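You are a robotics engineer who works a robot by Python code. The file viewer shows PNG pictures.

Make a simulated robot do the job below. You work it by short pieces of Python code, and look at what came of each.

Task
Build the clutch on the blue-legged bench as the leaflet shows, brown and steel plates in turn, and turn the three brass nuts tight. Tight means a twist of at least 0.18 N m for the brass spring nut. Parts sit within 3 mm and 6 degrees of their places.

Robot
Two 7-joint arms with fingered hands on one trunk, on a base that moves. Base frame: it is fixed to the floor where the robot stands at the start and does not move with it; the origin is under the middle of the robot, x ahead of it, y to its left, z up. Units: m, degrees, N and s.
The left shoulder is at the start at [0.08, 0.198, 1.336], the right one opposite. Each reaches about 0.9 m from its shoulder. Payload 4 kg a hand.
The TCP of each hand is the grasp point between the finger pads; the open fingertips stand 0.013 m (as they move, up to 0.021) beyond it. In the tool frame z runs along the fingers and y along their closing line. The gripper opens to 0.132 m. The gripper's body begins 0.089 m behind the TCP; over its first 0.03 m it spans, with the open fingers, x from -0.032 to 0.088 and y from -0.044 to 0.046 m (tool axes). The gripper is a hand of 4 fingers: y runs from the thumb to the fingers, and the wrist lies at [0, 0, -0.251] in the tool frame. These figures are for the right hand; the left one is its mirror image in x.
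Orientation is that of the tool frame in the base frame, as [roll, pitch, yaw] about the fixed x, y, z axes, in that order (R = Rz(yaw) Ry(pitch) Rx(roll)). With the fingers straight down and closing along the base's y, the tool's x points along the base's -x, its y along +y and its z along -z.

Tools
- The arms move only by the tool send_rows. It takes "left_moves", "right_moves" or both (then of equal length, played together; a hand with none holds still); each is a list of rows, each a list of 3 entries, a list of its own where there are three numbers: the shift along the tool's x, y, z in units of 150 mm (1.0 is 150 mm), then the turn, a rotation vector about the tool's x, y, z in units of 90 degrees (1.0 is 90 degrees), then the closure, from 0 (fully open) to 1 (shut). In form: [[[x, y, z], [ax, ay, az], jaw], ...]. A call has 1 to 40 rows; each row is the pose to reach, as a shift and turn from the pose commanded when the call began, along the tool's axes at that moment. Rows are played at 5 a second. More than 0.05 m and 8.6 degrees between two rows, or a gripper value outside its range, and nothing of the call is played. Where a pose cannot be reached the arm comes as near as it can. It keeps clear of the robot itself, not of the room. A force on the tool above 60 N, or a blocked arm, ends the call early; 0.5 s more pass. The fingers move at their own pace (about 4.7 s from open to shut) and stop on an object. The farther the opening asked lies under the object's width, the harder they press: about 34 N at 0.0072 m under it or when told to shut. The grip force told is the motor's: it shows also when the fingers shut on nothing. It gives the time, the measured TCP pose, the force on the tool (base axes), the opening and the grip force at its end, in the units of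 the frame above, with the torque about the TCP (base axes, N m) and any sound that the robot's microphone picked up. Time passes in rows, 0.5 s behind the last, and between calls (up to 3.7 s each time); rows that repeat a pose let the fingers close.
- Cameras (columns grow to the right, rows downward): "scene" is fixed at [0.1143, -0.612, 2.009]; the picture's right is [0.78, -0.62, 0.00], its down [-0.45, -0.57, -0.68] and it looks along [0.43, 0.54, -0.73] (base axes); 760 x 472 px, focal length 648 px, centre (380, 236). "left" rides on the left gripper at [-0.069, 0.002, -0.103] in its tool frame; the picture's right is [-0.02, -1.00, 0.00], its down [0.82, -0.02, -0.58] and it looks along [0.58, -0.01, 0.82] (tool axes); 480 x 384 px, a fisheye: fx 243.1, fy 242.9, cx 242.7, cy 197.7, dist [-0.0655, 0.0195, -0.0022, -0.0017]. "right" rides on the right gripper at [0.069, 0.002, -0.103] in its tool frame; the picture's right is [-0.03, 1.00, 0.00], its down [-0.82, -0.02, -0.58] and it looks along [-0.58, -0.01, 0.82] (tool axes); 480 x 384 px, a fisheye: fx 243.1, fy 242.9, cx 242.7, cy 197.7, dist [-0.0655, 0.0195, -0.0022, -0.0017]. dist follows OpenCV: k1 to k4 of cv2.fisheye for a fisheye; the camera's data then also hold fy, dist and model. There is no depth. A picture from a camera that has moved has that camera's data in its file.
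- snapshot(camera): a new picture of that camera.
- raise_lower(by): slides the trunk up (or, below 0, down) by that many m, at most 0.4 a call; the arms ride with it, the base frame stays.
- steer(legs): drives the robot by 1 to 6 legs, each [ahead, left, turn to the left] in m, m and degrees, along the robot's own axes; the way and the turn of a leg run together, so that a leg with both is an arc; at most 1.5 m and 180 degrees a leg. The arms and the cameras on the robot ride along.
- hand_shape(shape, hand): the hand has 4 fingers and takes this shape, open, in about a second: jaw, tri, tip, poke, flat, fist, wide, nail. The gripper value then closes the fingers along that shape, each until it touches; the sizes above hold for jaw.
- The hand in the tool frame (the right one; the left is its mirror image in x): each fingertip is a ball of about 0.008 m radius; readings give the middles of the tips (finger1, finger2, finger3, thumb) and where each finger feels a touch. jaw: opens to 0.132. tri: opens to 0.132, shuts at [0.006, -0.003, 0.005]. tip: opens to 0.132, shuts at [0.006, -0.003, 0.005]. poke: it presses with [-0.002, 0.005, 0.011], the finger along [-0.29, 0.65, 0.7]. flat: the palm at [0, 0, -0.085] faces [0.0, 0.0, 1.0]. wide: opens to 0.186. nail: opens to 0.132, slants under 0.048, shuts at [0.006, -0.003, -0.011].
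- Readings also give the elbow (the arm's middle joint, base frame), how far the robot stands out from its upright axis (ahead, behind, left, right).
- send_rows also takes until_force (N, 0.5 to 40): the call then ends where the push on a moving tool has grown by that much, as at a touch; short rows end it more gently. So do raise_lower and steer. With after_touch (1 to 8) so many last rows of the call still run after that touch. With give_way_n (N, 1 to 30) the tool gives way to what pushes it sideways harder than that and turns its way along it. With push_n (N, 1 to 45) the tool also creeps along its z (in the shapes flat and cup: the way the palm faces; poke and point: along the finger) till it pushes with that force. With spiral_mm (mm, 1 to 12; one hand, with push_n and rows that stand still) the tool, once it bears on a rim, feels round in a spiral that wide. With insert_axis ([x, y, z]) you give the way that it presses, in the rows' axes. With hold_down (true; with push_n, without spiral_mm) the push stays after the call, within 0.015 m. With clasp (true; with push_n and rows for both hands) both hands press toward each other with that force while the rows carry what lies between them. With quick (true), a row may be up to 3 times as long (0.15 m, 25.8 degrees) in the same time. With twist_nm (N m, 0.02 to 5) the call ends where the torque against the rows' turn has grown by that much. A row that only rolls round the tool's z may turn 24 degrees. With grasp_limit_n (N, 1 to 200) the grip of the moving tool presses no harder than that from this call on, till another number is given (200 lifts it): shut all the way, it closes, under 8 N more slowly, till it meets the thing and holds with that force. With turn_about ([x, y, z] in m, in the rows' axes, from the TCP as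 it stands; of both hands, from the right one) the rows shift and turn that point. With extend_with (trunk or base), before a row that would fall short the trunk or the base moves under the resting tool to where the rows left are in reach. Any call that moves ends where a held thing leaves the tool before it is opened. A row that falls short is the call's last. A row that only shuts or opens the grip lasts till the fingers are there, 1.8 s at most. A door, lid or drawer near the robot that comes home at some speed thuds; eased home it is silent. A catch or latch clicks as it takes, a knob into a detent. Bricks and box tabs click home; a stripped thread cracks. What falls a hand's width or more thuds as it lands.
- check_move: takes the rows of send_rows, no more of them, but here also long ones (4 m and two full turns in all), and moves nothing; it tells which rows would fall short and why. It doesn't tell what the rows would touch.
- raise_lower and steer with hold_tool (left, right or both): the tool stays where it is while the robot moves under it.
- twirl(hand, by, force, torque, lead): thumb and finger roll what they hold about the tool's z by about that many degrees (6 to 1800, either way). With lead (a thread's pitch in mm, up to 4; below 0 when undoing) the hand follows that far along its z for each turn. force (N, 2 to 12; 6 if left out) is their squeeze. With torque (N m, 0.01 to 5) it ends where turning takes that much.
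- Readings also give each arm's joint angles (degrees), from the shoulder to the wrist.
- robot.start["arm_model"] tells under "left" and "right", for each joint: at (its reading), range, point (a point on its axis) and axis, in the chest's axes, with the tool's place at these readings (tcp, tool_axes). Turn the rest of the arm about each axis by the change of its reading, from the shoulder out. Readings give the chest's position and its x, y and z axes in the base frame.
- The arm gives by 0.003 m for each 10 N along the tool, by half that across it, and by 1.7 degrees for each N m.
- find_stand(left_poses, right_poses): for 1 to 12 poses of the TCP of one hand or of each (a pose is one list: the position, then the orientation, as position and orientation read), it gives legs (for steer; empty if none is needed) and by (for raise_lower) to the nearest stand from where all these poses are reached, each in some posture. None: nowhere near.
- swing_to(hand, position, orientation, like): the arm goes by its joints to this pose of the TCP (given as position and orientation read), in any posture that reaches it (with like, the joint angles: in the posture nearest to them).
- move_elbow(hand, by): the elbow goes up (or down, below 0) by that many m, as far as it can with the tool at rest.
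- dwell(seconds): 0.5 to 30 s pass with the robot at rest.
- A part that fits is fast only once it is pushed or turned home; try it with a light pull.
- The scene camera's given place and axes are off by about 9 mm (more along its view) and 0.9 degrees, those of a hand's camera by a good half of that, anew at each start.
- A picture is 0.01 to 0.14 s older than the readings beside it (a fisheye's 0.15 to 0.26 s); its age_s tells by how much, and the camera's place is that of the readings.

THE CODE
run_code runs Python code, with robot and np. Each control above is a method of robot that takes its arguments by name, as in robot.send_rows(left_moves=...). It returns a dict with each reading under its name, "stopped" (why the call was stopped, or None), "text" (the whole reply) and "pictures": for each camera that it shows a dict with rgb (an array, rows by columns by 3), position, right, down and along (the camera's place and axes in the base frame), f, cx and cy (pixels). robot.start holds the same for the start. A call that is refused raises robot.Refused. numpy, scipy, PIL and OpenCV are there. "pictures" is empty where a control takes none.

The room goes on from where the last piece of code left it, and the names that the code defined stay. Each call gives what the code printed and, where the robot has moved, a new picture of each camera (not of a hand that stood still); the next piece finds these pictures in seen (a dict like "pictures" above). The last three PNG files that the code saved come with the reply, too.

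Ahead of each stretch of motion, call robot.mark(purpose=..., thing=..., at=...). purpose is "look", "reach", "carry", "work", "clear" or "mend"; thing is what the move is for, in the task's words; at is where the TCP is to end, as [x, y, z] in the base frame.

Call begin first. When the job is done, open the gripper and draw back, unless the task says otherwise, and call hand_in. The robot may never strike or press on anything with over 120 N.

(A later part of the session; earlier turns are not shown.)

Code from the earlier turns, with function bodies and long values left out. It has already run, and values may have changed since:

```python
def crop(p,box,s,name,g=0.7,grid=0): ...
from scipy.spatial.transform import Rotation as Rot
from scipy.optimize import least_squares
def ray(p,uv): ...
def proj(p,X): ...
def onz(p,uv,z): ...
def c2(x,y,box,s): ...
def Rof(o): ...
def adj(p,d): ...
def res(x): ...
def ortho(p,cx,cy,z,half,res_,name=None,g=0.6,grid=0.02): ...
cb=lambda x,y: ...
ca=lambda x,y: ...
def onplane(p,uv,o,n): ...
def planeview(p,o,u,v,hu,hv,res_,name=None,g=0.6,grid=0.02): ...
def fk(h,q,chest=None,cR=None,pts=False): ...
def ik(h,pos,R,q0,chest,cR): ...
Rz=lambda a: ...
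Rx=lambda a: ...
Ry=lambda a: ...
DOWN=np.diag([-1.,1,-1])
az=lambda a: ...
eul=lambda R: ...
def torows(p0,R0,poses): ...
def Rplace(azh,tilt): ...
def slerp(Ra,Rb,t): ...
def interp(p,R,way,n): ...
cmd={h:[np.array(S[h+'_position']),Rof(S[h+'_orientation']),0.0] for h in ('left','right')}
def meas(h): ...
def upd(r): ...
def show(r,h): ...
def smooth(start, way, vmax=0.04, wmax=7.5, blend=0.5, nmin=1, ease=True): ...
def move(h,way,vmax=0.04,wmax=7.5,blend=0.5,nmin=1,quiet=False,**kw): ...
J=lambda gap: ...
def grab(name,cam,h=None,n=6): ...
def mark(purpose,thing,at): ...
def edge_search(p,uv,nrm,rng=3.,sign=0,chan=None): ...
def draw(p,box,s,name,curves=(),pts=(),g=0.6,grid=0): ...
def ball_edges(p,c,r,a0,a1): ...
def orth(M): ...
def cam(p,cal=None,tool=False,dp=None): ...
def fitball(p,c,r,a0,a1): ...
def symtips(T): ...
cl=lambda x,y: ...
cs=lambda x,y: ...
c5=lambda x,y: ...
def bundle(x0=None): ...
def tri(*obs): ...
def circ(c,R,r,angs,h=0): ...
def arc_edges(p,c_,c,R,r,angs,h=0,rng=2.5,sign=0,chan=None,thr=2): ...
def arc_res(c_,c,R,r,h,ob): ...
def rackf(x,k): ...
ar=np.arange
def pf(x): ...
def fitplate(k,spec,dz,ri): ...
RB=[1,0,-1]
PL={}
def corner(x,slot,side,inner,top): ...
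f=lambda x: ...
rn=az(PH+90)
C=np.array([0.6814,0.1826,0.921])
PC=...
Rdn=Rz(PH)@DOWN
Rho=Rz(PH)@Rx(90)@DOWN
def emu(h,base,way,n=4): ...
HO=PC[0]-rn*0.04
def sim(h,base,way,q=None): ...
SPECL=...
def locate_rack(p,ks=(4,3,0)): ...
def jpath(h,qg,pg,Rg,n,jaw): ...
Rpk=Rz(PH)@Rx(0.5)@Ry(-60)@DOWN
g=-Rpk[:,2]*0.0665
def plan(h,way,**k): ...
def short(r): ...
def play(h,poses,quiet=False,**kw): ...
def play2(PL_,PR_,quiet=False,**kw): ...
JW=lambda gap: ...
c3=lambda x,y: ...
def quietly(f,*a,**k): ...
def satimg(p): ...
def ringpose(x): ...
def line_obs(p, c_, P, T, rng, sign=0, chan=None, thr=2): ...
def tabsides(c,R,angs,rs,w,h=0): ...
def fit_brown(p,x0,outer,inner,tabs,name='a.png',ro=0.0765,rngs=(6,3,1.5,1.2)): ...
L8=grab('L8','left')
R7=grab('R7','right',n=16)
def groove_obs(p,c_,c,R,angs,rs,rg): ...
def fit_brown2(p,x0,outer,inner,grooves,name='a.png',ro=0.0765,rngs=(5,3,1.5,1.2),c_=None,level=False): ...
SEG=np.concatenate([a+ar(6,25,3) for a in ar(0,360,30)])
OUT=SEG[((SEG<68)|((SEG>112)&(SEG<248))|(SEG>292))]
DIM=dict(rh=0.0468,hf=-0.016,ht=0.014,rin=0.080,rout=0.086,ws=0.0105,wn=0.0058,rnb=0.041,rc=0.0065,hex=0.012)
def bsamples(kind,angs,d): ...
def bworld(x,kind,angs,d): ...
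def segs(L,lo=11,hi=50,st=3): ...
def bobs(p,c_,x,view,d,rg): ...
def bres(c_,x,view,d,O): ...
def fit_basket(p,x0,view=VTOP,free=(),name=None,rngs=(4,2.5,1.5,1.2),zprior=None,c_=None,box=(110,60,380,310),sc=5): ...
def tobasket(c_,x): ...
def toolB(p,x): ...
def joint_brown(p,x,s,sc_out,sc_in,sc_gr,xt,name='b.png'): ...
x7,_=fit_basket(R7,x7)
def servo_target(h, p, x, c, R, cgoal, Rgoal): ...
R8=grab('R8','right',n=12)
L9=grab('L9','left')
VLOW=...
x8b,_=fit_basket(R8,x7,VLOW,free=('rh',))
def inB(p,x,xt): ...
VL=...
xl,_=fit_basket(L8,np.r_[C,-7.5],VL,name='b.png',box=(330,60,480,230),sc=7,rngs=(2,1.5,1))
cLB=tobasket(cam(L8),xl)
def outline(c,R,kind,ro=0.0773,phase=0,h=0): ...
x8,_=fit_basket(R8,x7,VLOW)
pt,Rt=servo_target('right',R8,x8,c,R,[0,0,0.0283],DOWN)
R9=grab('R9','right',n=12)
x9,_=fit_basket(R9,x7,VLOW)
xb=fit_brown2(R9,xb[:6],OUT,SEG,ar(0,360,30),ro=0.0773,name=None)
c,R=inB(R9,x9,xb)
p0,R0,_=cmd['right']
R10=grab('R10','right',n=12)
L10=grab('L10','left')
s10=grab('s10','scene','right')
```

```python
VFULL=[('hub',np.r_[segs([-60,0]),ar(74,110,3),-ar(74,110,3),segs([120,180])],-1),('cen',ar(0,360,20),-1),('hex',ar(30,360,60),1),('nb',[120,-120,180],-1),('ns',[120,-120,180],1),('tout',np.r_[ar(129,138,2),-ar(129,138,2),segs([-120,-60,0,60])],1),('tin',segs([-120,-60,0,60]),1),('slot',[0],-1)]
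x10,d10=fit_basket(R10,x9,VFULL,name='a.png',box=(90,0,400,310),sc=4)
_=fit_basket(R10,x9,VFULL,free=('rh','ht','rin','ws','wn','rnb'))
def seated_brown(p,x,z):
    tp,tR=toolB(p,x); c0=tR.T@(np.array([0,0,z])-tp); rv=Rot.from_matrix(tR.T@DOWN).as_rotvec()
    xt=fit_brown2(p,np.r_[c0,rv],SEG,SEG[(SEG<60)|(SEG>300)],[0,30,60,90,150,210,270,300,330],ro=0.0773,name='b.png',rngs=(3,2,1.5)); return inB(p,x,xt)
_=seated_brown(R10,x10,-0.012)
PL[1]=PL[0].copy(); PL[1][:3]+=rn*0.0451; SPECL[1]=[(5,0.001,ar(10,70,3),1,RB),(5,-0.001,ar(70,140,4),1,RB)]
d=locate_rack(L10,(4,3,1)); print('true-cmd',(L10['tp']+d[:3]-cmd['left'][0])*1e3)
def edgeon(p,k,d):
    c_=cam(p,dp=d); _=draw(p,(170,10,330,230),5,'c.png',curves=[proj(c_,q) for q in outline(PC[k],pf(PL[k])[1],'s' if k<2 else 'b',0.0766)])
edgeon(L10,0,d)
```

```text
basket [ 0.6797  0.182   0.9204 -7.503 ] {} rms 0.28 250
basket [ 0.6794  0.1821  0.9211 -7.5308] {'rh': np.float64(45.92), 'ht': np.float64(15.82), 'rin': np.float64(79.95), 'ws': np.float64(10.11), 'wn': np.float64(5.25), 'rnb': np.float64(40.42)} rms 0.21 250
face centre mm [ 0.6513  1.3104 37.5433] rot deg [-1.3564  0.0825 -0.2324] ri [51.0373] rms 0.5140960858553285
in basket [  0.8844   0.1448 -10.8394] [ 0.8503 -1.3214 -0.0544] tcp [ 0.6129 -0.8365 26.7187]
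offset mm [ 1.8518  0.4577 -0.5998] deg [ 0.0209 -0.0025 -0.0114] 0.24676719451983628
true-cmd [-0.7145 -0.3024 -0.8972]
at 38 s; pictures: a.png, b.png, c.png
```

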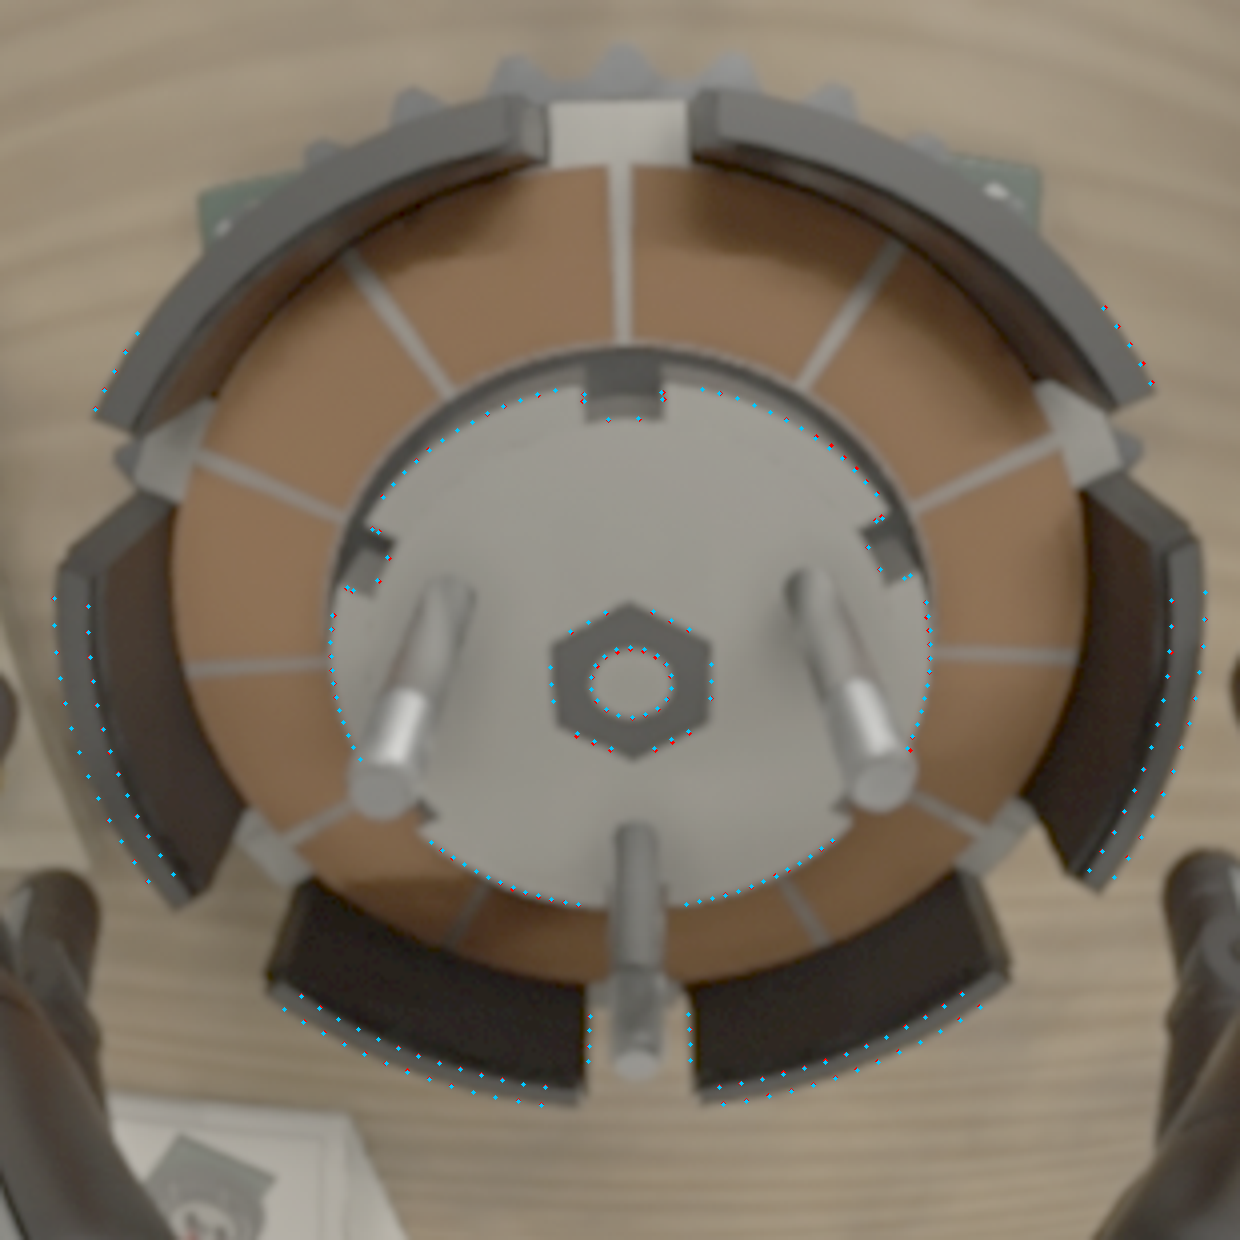

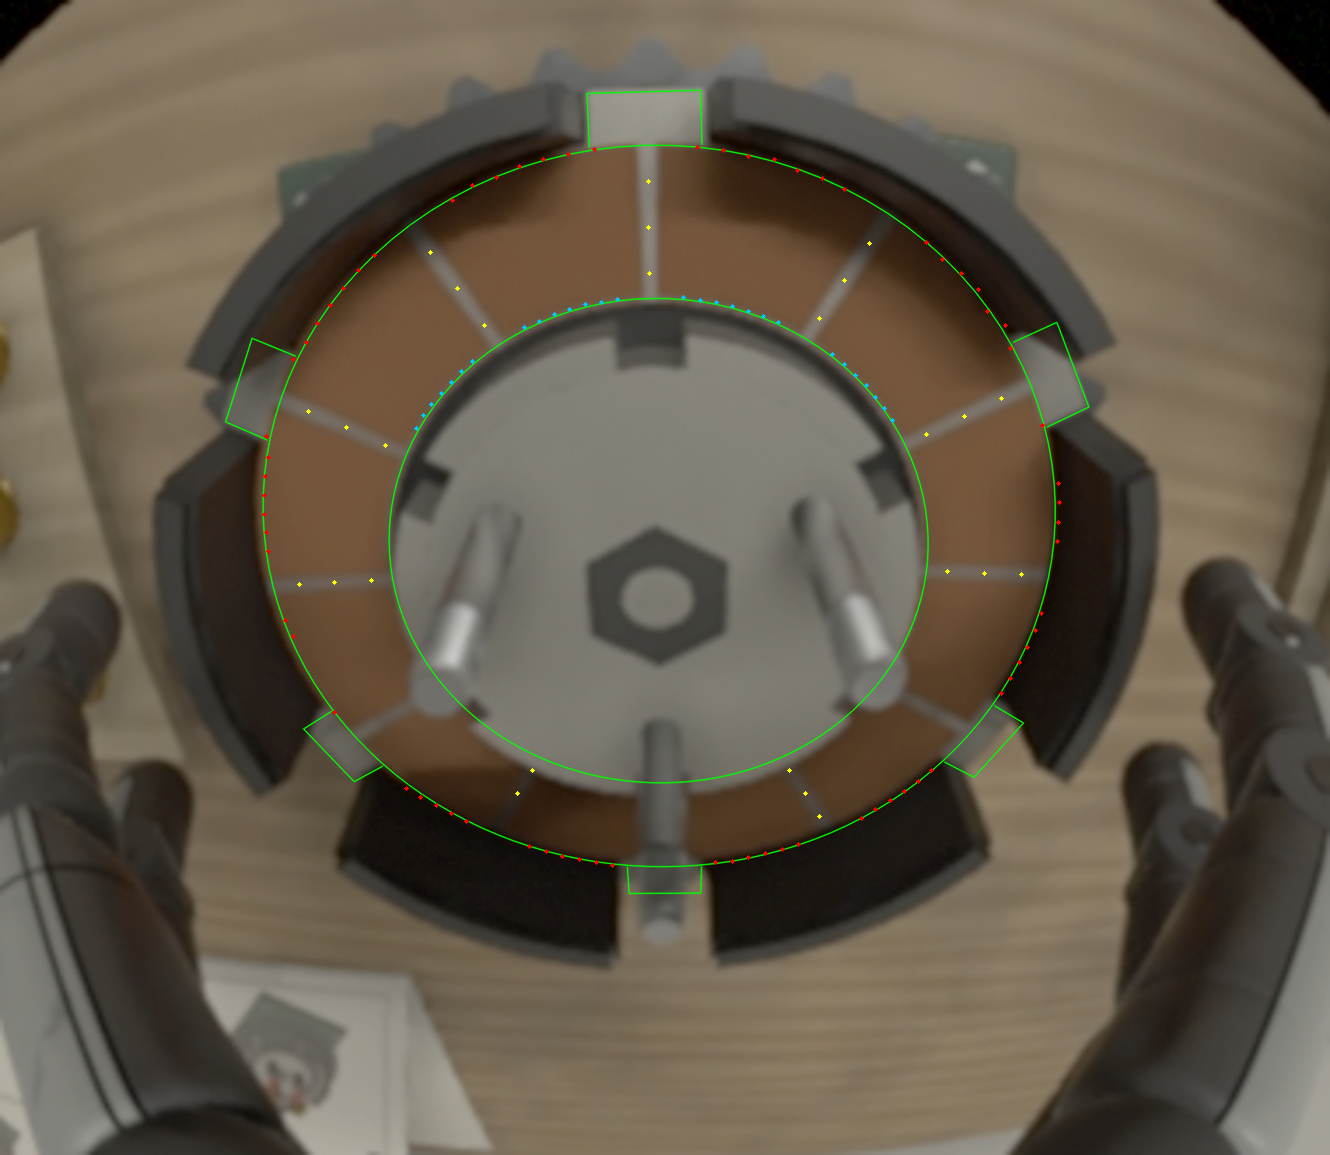

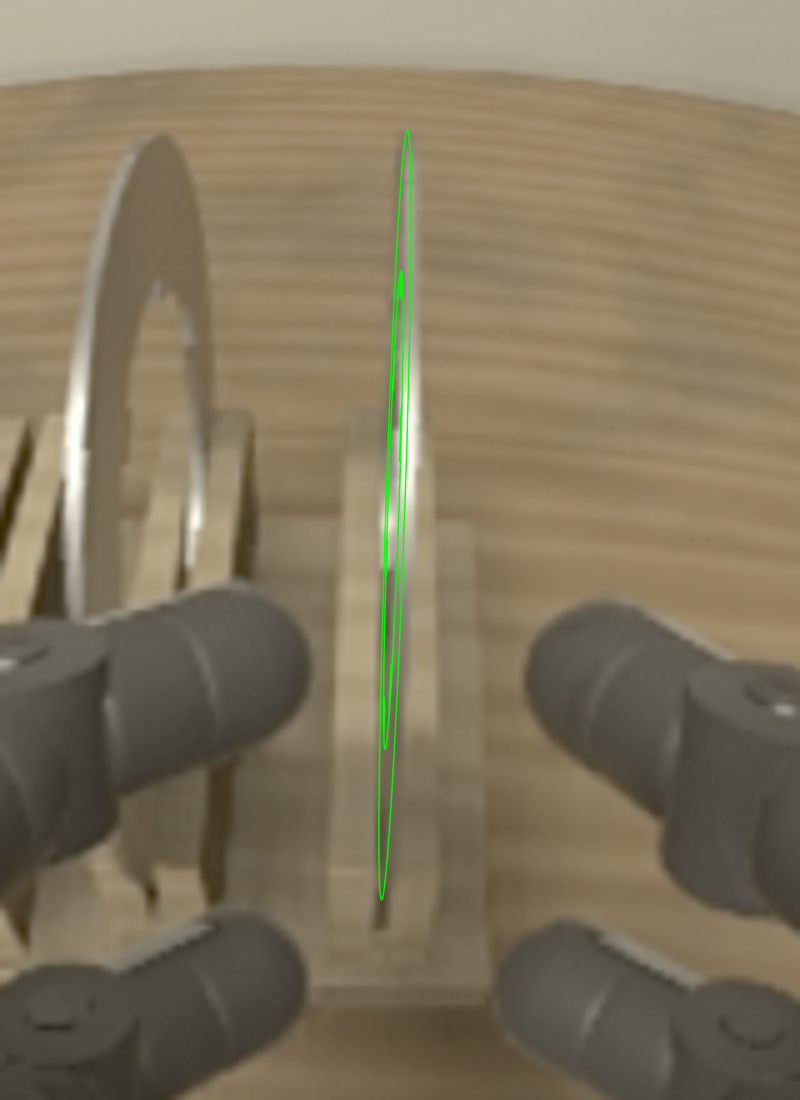

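```python
DIM.update(rh=0.046,ht=0.016,rin=0.08,wn=0.00525,rnb=0.0405,ws=0.0101)
def G(name,h,n=8):
    p=grab(name,h,n=n); p['h']=h; return p
def fetch(k,thing,dy=-0.0007,clear=None):
    gp=PC[k]+g+rn*dy
    mark('reach',thing,gp)
    PLl=plan('left',[(PC[k]+g*1.5+rn*dy,Rpk,J(0.017)),(gp,Rpk,J(0.014))],vmax=0.014,blend=0.5)+[(gp,Rpk,J(0.014))]+[(gp,Rpk,1.0)]*6
    p0,R0,_=cmd['right']
    PRr=plan('right',[(np.array([C[0],C[1],1.0]),Rdn,JW(0.166)),(HO-rn*0.025,Rho,JW(0.166))],blend=0.6)
    r=play2(PLl,PRr,quiet=True)
    print('left grip',r['left_gripper_force'],r.get('left_touch'),r['left_ft_force'])
    assert r['left_gripper_force']>10 and len(r.get('left_touch',[]))>=3
    up=gp.copy(); up[2]=HO[2]+g[2]
    if clear: up[2]=gp[2]+clear
    mark('carry',thing,HO+g)
    r=move('left',[(up,Rpk,1.0),(HO+g,Rpk,1.0)],vmax=0.022,blend=0.5)
    return r
r=fetch(0,'first steel plate',clear=0.11)
R11=G('R11','right'); L11=G('L11','left')
crop(R11,(60,0,440,330),3.5,'a.png',0.5,grid=20)
```

```text
left err mm [-2.1448 -0.9856 -0.7487] deg [-0.1133 -0.0889  0.0427]
right err mm [0.2029 1.9803 0.8   ] deg [-0.0609  0.3103 -0.1497]
left grip 25.0 [[-0.018, 0.0018, 0.0047], [0.018, 0.0028, 0.0042], [0.0176, -0.0002, 0.0043], [-0.0181, 0.0, 0.0054]] [0.8, 0.2, 1.1]
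time_s: 44.4
left_position: [0.6468, 0.3792, 1.1456]
left_orientation: [179.2, 59.8, 172.1]
left_ft_force: [0.0, 0.5, -2.2]
left_ft_torque: [0.01, 0.11, 0.0]
left_finger_gap: 0.0003
left_gripper_force: 25.3
left_fingertips: [[-0.0185, 0.0072, 0.0051], [0.0186, 0.0056, 0.0043], [0.0182, -0.0051, 0.0029], [-0.0181, -0.0052, 0.0053]]
left_touch: [[-0.0181, 0.0019, 0.0054], [0.0184, 0.0022, 0.0042], [0.0185, -0.0002, 0.0038], [-0.018, 0.0005, 0.0054]]
left_joint angles: [5.8, -25.5, 70.7, 89.5, 49.5, -93.3, 99.8]
left joints allow a turn about the tool's z of: [280.0, -80.0]
chest position: [0.0953, 0.0988, 1.3283]
stopped None err mm [-0.9852  1.8001 -2.6487] deg [-0.072   0.2083  0.043 ]
at 44 s; pictures: scene, right, left, a.png
```

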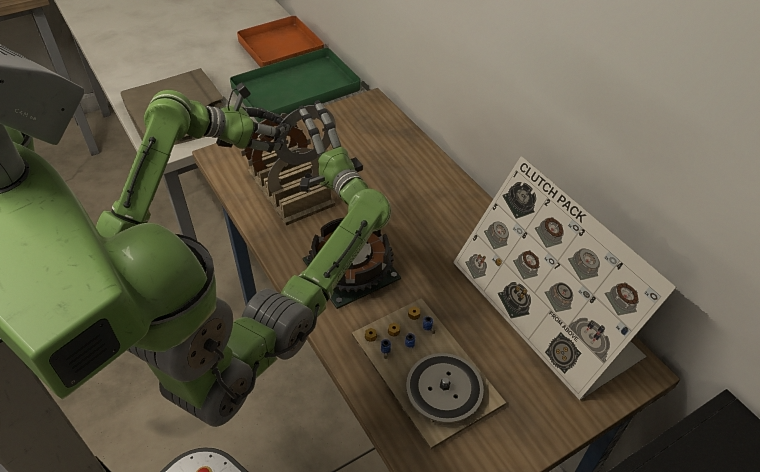

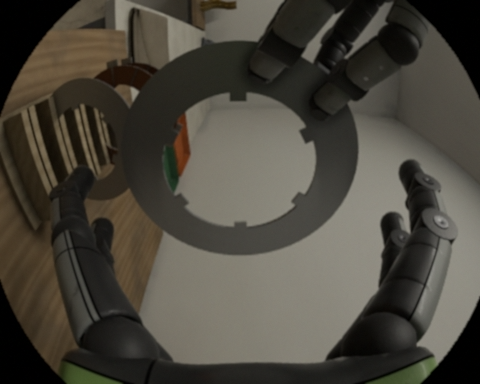

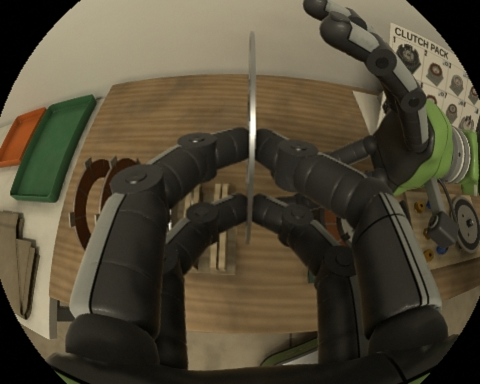

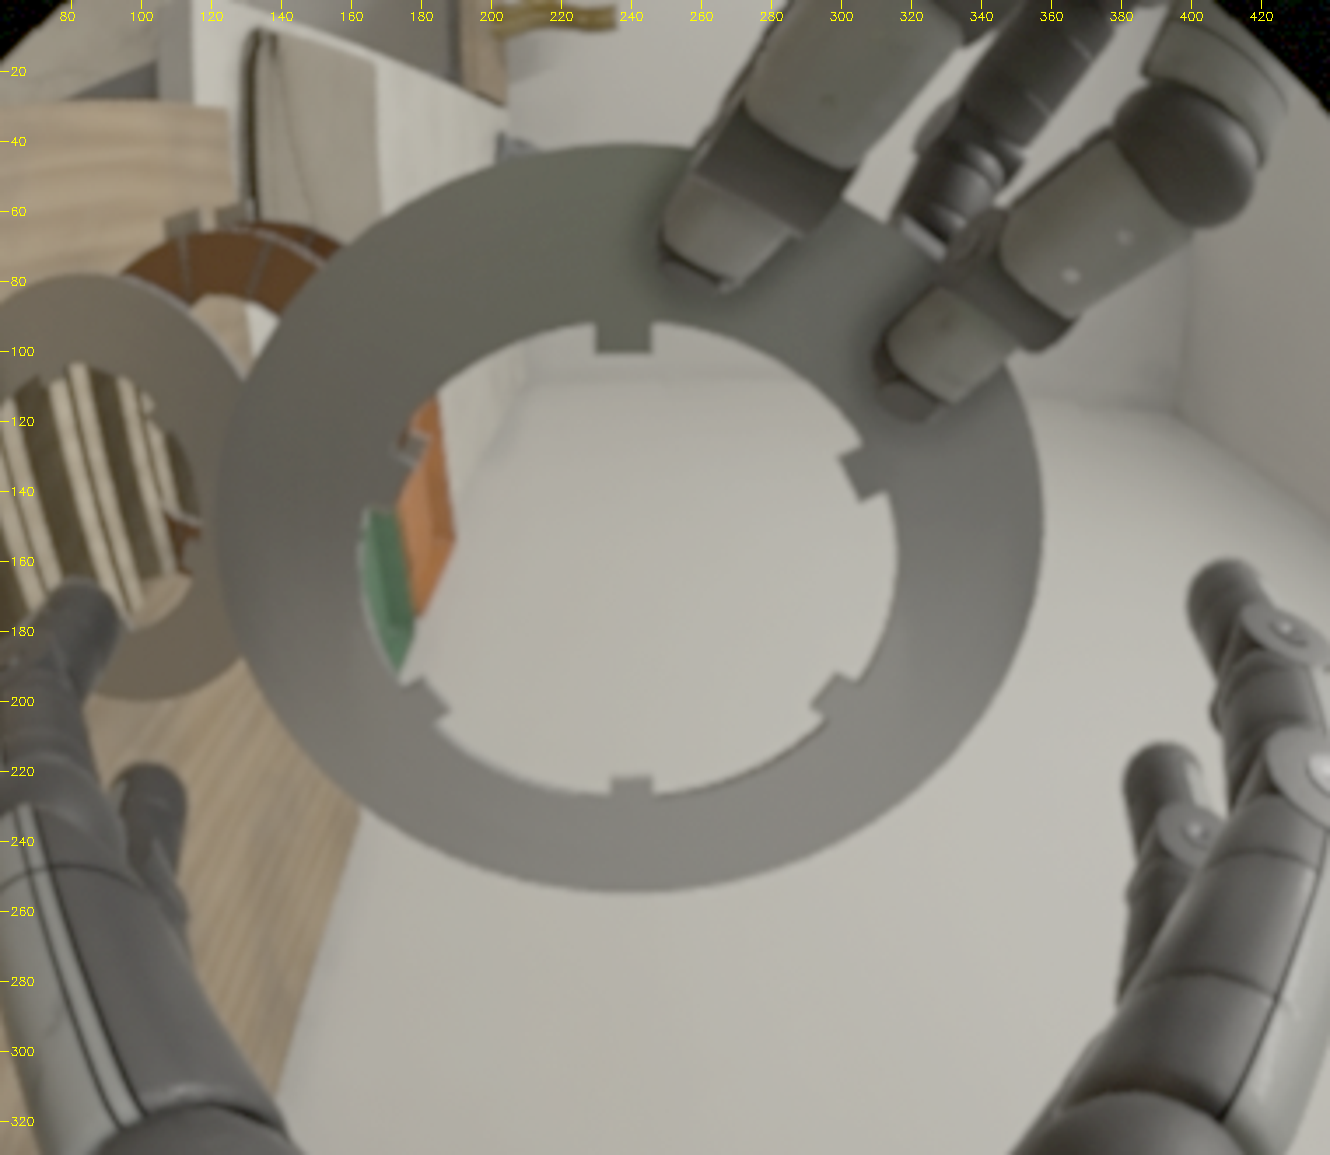

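```python
def toothtips(c,R,angs,r):
    P=[];D=[];T=[]
    for a in angs:
        e=circ(0*c,R,1,a)[0]; t=circ(0*c,R,1,a+90)[0]
        for s in (-.002,0,.002): P.append(c+e*r+t*s);D.append(t);T.append(-e)
    return (np.array(P),np.array(D)),np.array(T)
STL=dict(ro=0.0772,ri=0.048,wt=0.0045,rt=0.043,t=0.002)
def sil(c_,P,T,R,t):
    # silhouette: where the side face looks toward the camera, its lower edge is the outline
    return P+(((c_['position']-P)*T).sum(1)>0)[:,None]*t*R[:,2]
def steel_pts(c_,x,outer,inner,teeth,d):
    c,R=ringpose(x); L=[]
    e=circ(0*c,R,1,outer); L.append((c+e*d['ro'],circ(0*c,R,1,np.array(outer)+90),e))
    e=circ(0*c,R,1,inner); L.append((c+e*d['ri'],circ(0*c,R,1,np.array(inner)+90),-e))
    (P,D),T=tabsides(c,R,teeth,[0.0442,0.045,0.0458],d['wt']); L.append((P,D,T))
    (P,D),T=toothtips(c,R,teeth,d['rt']); L.append((P,D,T))
    P,D,T=[np.concatenate(a) for a in zip(*L)]; return sil(c_,P,T,R,d['t']),D,T
def fit_steel(p,x0,outer,inner,teeth,sign,free=(),name='a.png',rngs=(6,3,1.5,1.2),thr=2):
    c_=cam(p,tool=True); x=np.r_[x0[:6],[STL[k] for k in free]]; mk=lambda x:{**STL,**dict(zip(free,x[6:]))}
    for rg in rngs:
        P,D,T=steel_pts(c_,x,outer,inner,teeth,mk(x)); k,e,n=line_obs(p,c_,(P,D),T,rg,sign,thr=thr)
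        s=least_squares(lambda x:((proj(c_,steel_pts(c_,x,outer,inner,teeth,mk(x))[0])-e)*n).sum(1)[k],x,loss='soft_l1',f_scale=0.25,x_scale=0.001); x=s.x
    print('face centre mm',x[:3]*1e3,'rot deg',np.degrees(x[3:6]),dict(zip(free,np.round(x[6:]*1e3,2))),'rms %.2f'%np.std(s.fun),k.sum())
    if name: draw(p,(60,0,440,330),3.5,name,pts=[e[k],proj(c_,steel_pts(c_,x,outer,inner,teeth,mk(x))[0])])
    return x
HOOUT=np.r_[ar(68,235,3),ar(322,360,3)]; HOIN=np.r_[segs([0,60,120]),ar(318,350,3)]
xt=fit_steel(R11,[0.001,-0.004,0.028,0,0,0.01],HOOUT,HOIN,[0,60,120,180],1,('ri','wt','rt'))
pl,Rl=meas('left'); pr,Rr=meas('right'); print('by kinematics (mid plane)',(pl+Rl@[0,0.001,0.0665]-pr)@Rr*1e3)
```

```text
face centre mm [ 0.8318 -4.0462 28.6484] rot deg [0.7316 0.2359 1.0545] {'ri': np.float64(48.15), 'wt': np.float64(4.37), 'rt': np.float64(42.93)} rms 0.13 152
by kinematics (mid plane) [ 1.3451 -3.7025 25.859 ]
at 44 s; pictures: a.png
```

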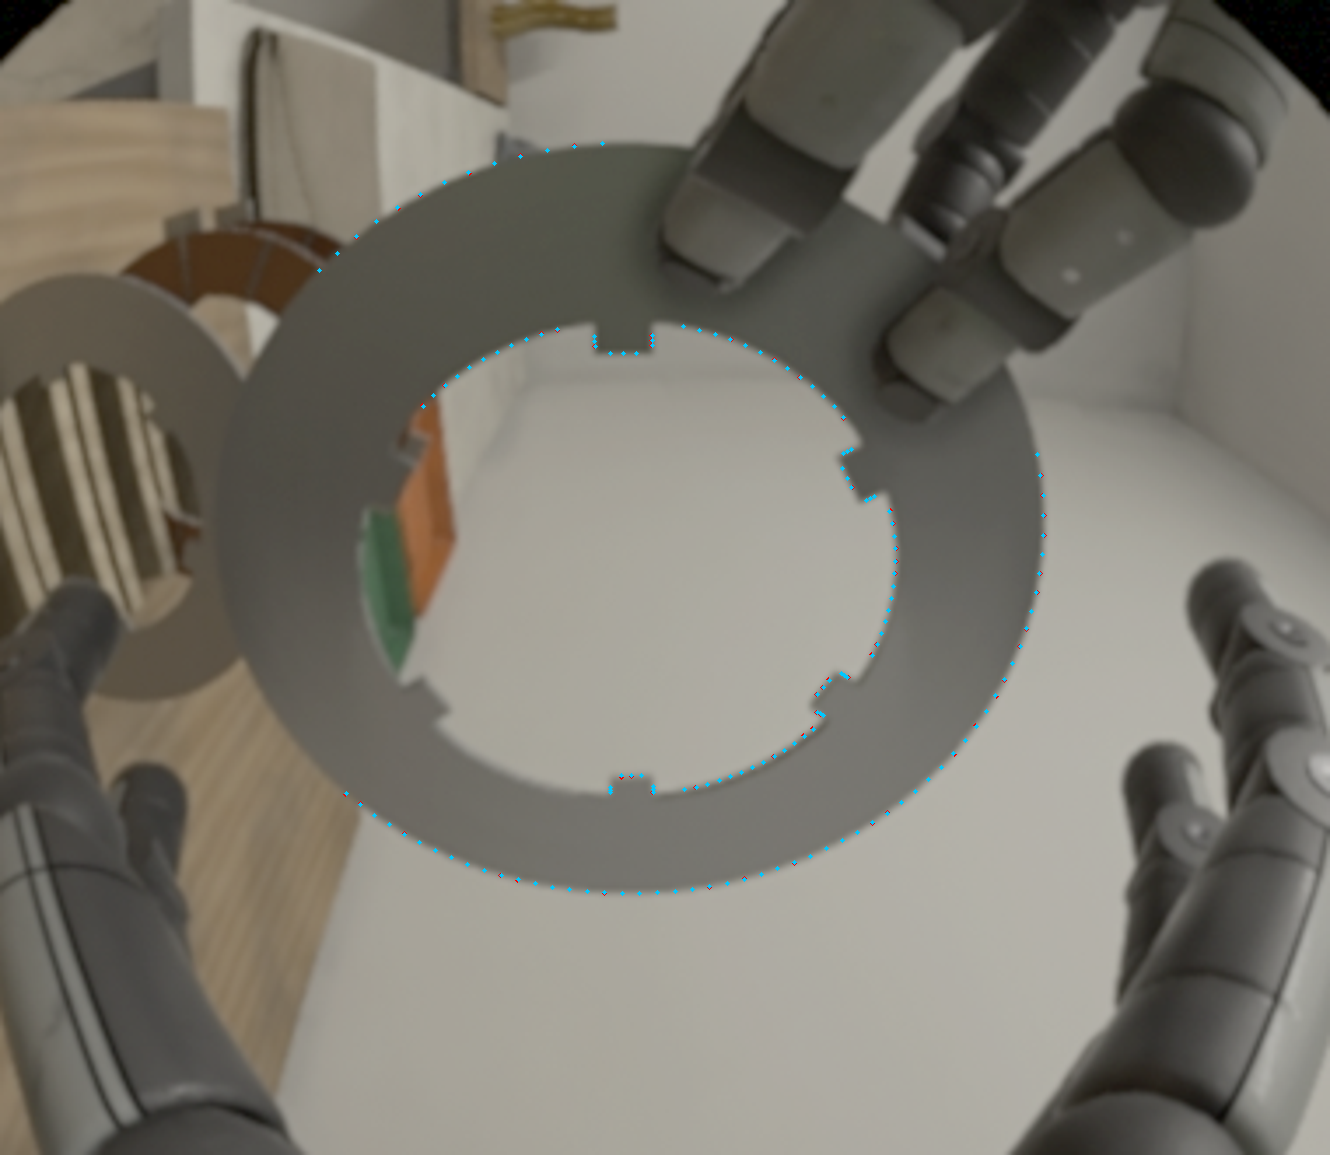

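```python
STL.update(ro=0.077,ri=0.048,wt=0.00436,rt=0.0428)
xt=fit_steel(R11,xt,HOOUT,HOIN,[0,60,120,180],1,name=None)
def take(xt,zface,thing,f=12):
    p0,R0,j0=cmd['right']; c,R=ringpose(xt)
    pt=p0+R0@(c-R@[0.0003,0.0003,zface]); Rt=R0@R
    mark('reach',thing,pt)
    ps=plan('right',[(pt,Rt,JW(0.162))],vmax=0.012,blend=0.4)+[(pt,Rt,JW(0.162)),(pt,Rt,1.0)]
    r=play('right',ps,grasp_limit_n=f); print(r['left_ft_force'],r['left_ft_torque']); return r
r=take(xt,-0.0004,'first steel plate')
R12=G('R12','right'); L12=G('L12','left')
HOOUT2=np.r_[ar(115,235,3),ar(322,356,3)]
xt=fit_steel(R12,[0,0,0,0,0,0],HOOUT2,HOIN,[0,60,120,180],1)
crop(L12,(160,0,400,280),4,'b.png',0.6,grid=20)
```

```text
face centre mm [ 1.0282 -4.0211 28.3058] rot deg [0.7247 0.2319 1.0695] {} rms 0.13 152
time_s: 47.4
right_position: [0.7052, 0.3754, 1.1113]
right_orientation: [90.8, -1.3, 172.6]
right_ft_force: [1.0, -1.3, 2.5]
right_mean force: [-0.16, -0.52, 0.86]
right_ft_torque: [0.1, 0.05, -0.05]
right_finger_gap: 0.1443
right_gripper_force: 11.4
right_fingertips: [[0.0176, 0.0807, 0.0008], [-0.0182, 0.0794, 0.0025], [-0.0179, -0.0781, 0.0027], [0.0191, -0.0789, 0.0022]]
right_touch: [[0.0166, 0.074, -0.003], [-0.0169, 0.0723, -0.0018], [-0.0166, -0.073, -0.0009], [0.0176, -0.0737, -0.0011]]
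right_joint angles: [-11.9, 10.5, 51.3, 35.2, 104.2, -69.7, -61.2]
right joints allow a turn about the tool's z of: [240.0, -120.0]
chest position: [0.0958, 0.0981, 1.3282]
stopped None err mm [0.5102 1.2139 0.6316] deg [-0.0458  0.2368 -0.3669]
[-0.1, 0.5, -4.6] [-0.01, 0.18, 0.1]
face centre mm [0.8312 0.7557 0.0502] rot deg [-0.2348  1.758   0.8328] {} rms 0.20 132
at 47 s; pictures: scene, right, a.png, b.png
```

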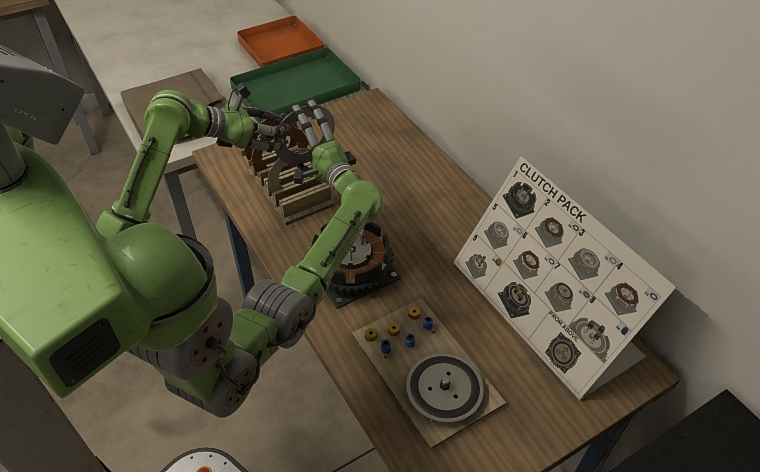

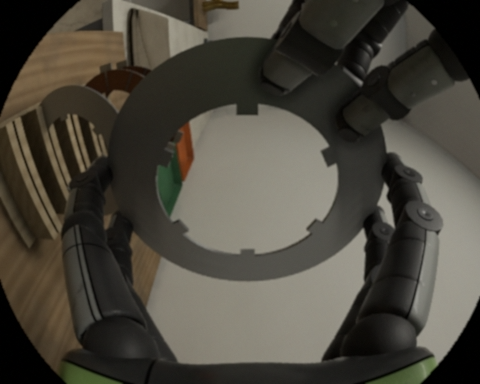

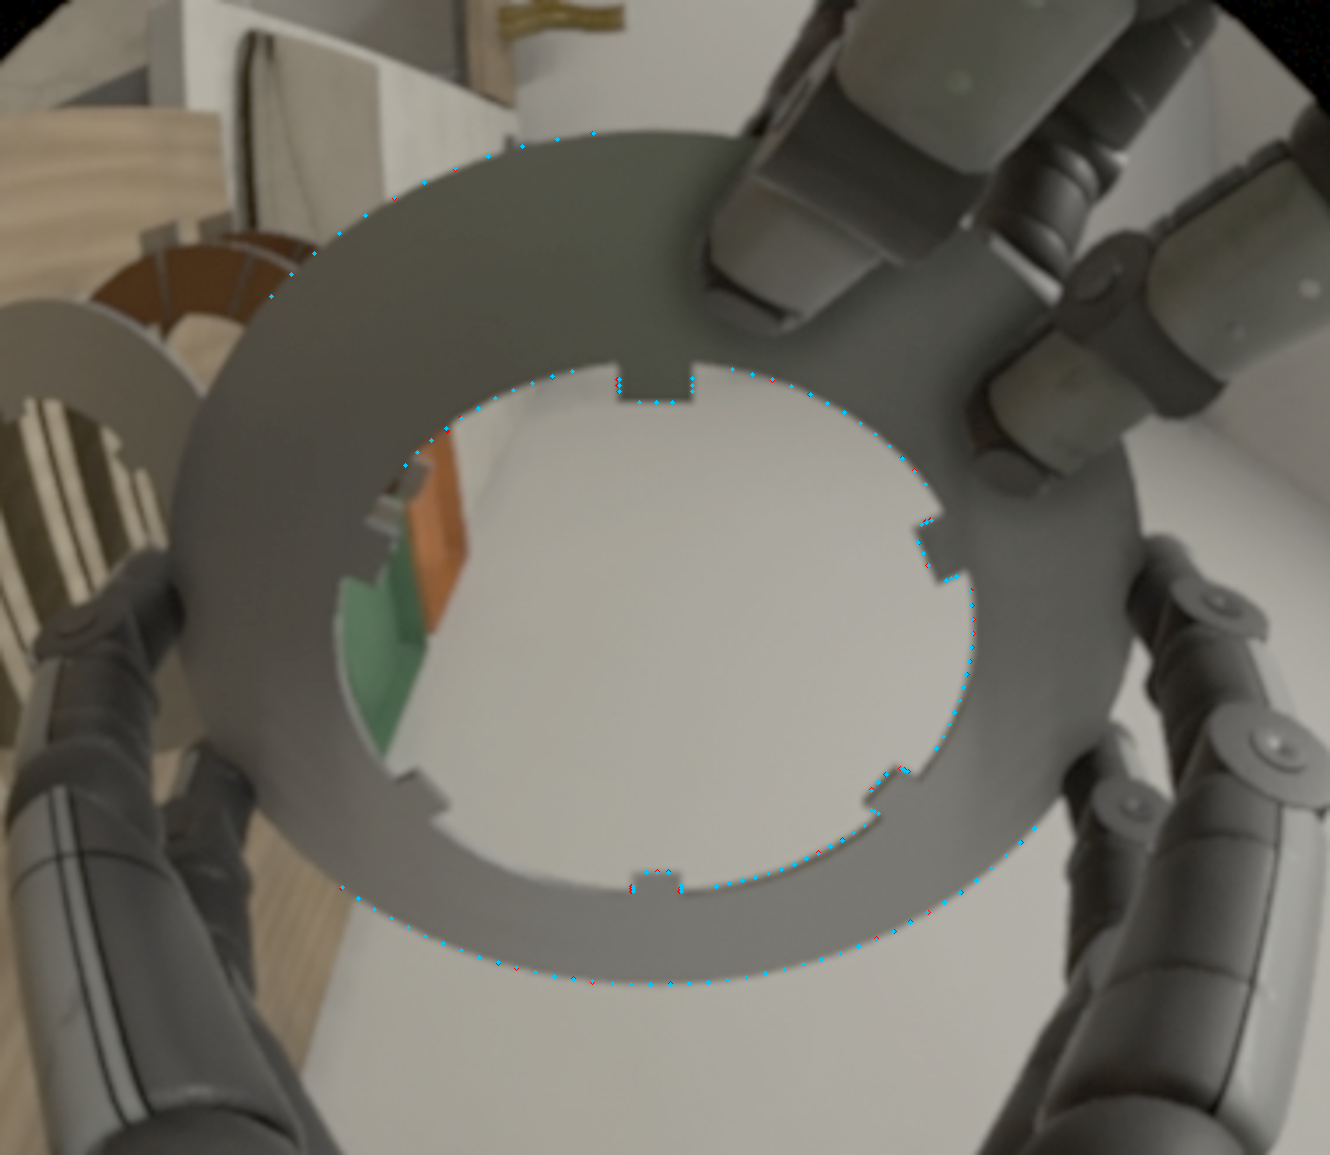

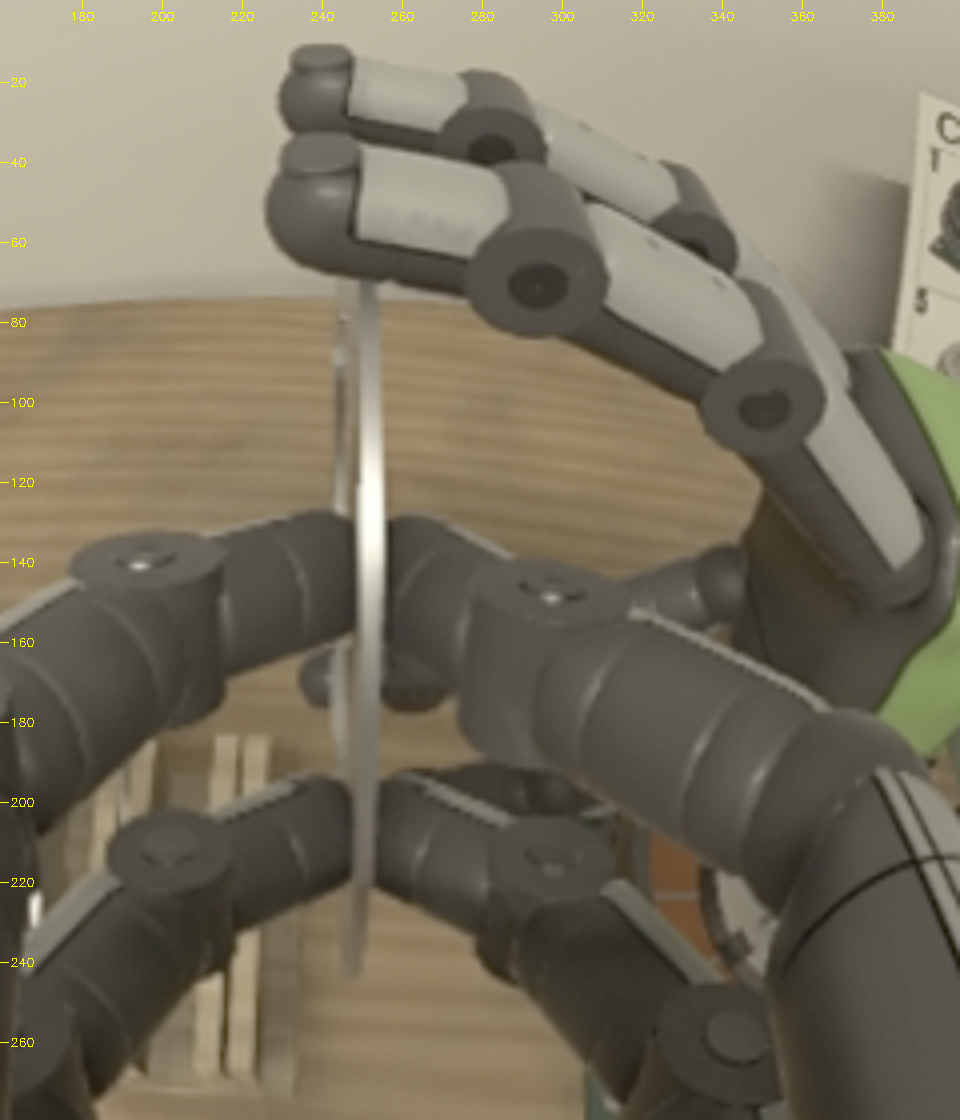

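```python
def bring(thing,nxt,xt,zh=0.062):
    pl,Rl,_=cmd['left']
    mark('clear',thing,pl+g*0.6)
    r=play('left',[(pl,Rl,J(0.02))]+smooth((pl,Rl,J(0.02)),[(pl+g*0.6,Rl,J(0.02))],vmax=0.02,blend=0.4),quiet=True)
    print(r.get('right_touch'),r['right_fingertips'],r['right_gripper_force'])
    assert r['right_gripper_force']>5 and abs(r['right_finger_gap']-0.147)<0.007
    c,R=ringpose(xt); Rt=Rz(-7.55)@DOWN@R.T; pt=np.array([0.6803,0.1805,0.9185+zh])-Rt@c
    mark('carry',thing,[C[0],C[1],0.947])
    PRr=plan('right',[(pt,Rt,1.0)],wmax=6,blend=0.8)
    if nxt is None: return play('right',PRr)
    return play2(plan('left',[(PC[nxt]+2*g,Rpk,J(0.02))],nmin=len(PRr),blend=0.8),PRr)
r=bring('first steel plate',3,xt,0.066)
R13=G('R13','right',12); L13=G('L13','left'); s13=grab('s13','scene','right')
crop(R13,(60,0,440,330),3.5,'a.png',0.5,grid=20);crop(L13,(330,40,480,230),6,'b.png',0.55,grid=20);crop(s13,(300,190,410,300),9,'c.png',0.55)
```

```text
[[0.0173, 0.0737, -0.0027], [-0.0166, 0.073, -0.0009], [-0.0171, -0.0729, 0.0002], [0.0179, -0.0737, -0.0006]] [[0.018, 0.0805, 0.0013], [-0.0187, 0.0788, 0.0031], [-0.0185, -0.0774, 0.002], [0.0191, -0.0789, 0.0022]] 12.4
left err mm [-1.0663  0.9399 -1.2975] deg [-0.0995  0.0102  0.0428]
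right err mm [-0.8352  1.2472  1.0212] deg [ 0.1407  0.0415 -0.2824]
time_s: 54.8
left_position: [0.6121, 0.5593, 1.0095]
left_orientation: [179.2, 60.0, 172.1]
left_ft_force: [0.3, 0.0, 0.3]
left_ft_torque: [0.01, 0.03, -0.04]
left_finger_gap: 0.0212
left_gripper_force: 0.1
left_shape: jaw
left_fingertips: [[-0.0178, 0.0177, 0.0043], [0.0176, 0.0179, 0.0048], [0.0175, -0.0182, 0.0046], [-0.0183, -0.0185, 0.0054]]
left_joint angles: [34.3, -15.9, 54.0, 73.6, 71.8, -86.2, 63.3]
right_position: [0.6802, 0.1809, 0.9856]
right_orientation: [-179.9, 1.7, 173.0]
right_ft_force: [-0.3, 0.4, 0.5]
right_ft_torque: [0.0, -0.02, -0.03]
right_finger_gap: 0.1425
right_gripper_force: 11.8
right_shape: wide
right_fingertips: [[0.018, 0.0791, 0.0015], [-0.0181, 0.0787, 0.002], [-0.0183, -0.078, 0.0034], [0.0191, -0.0789, 0.0022]]
right_touch: [[0.0169, 0.0755, -0.0023], [-0.0171, 0.073, -0.0005], [-0.0165, -0.0725, 0.0032], [0.017, -0.0728, -0.0001]]
right_joint angles: [-17.4, 18.3, 69.7, 15.8, 44.8, -128.2, -8.1]
chest position: [0.0957, 0.0986, 1.3282]
at 55 s; pictures: scene, right, left, a.png, b.png, c.png
```

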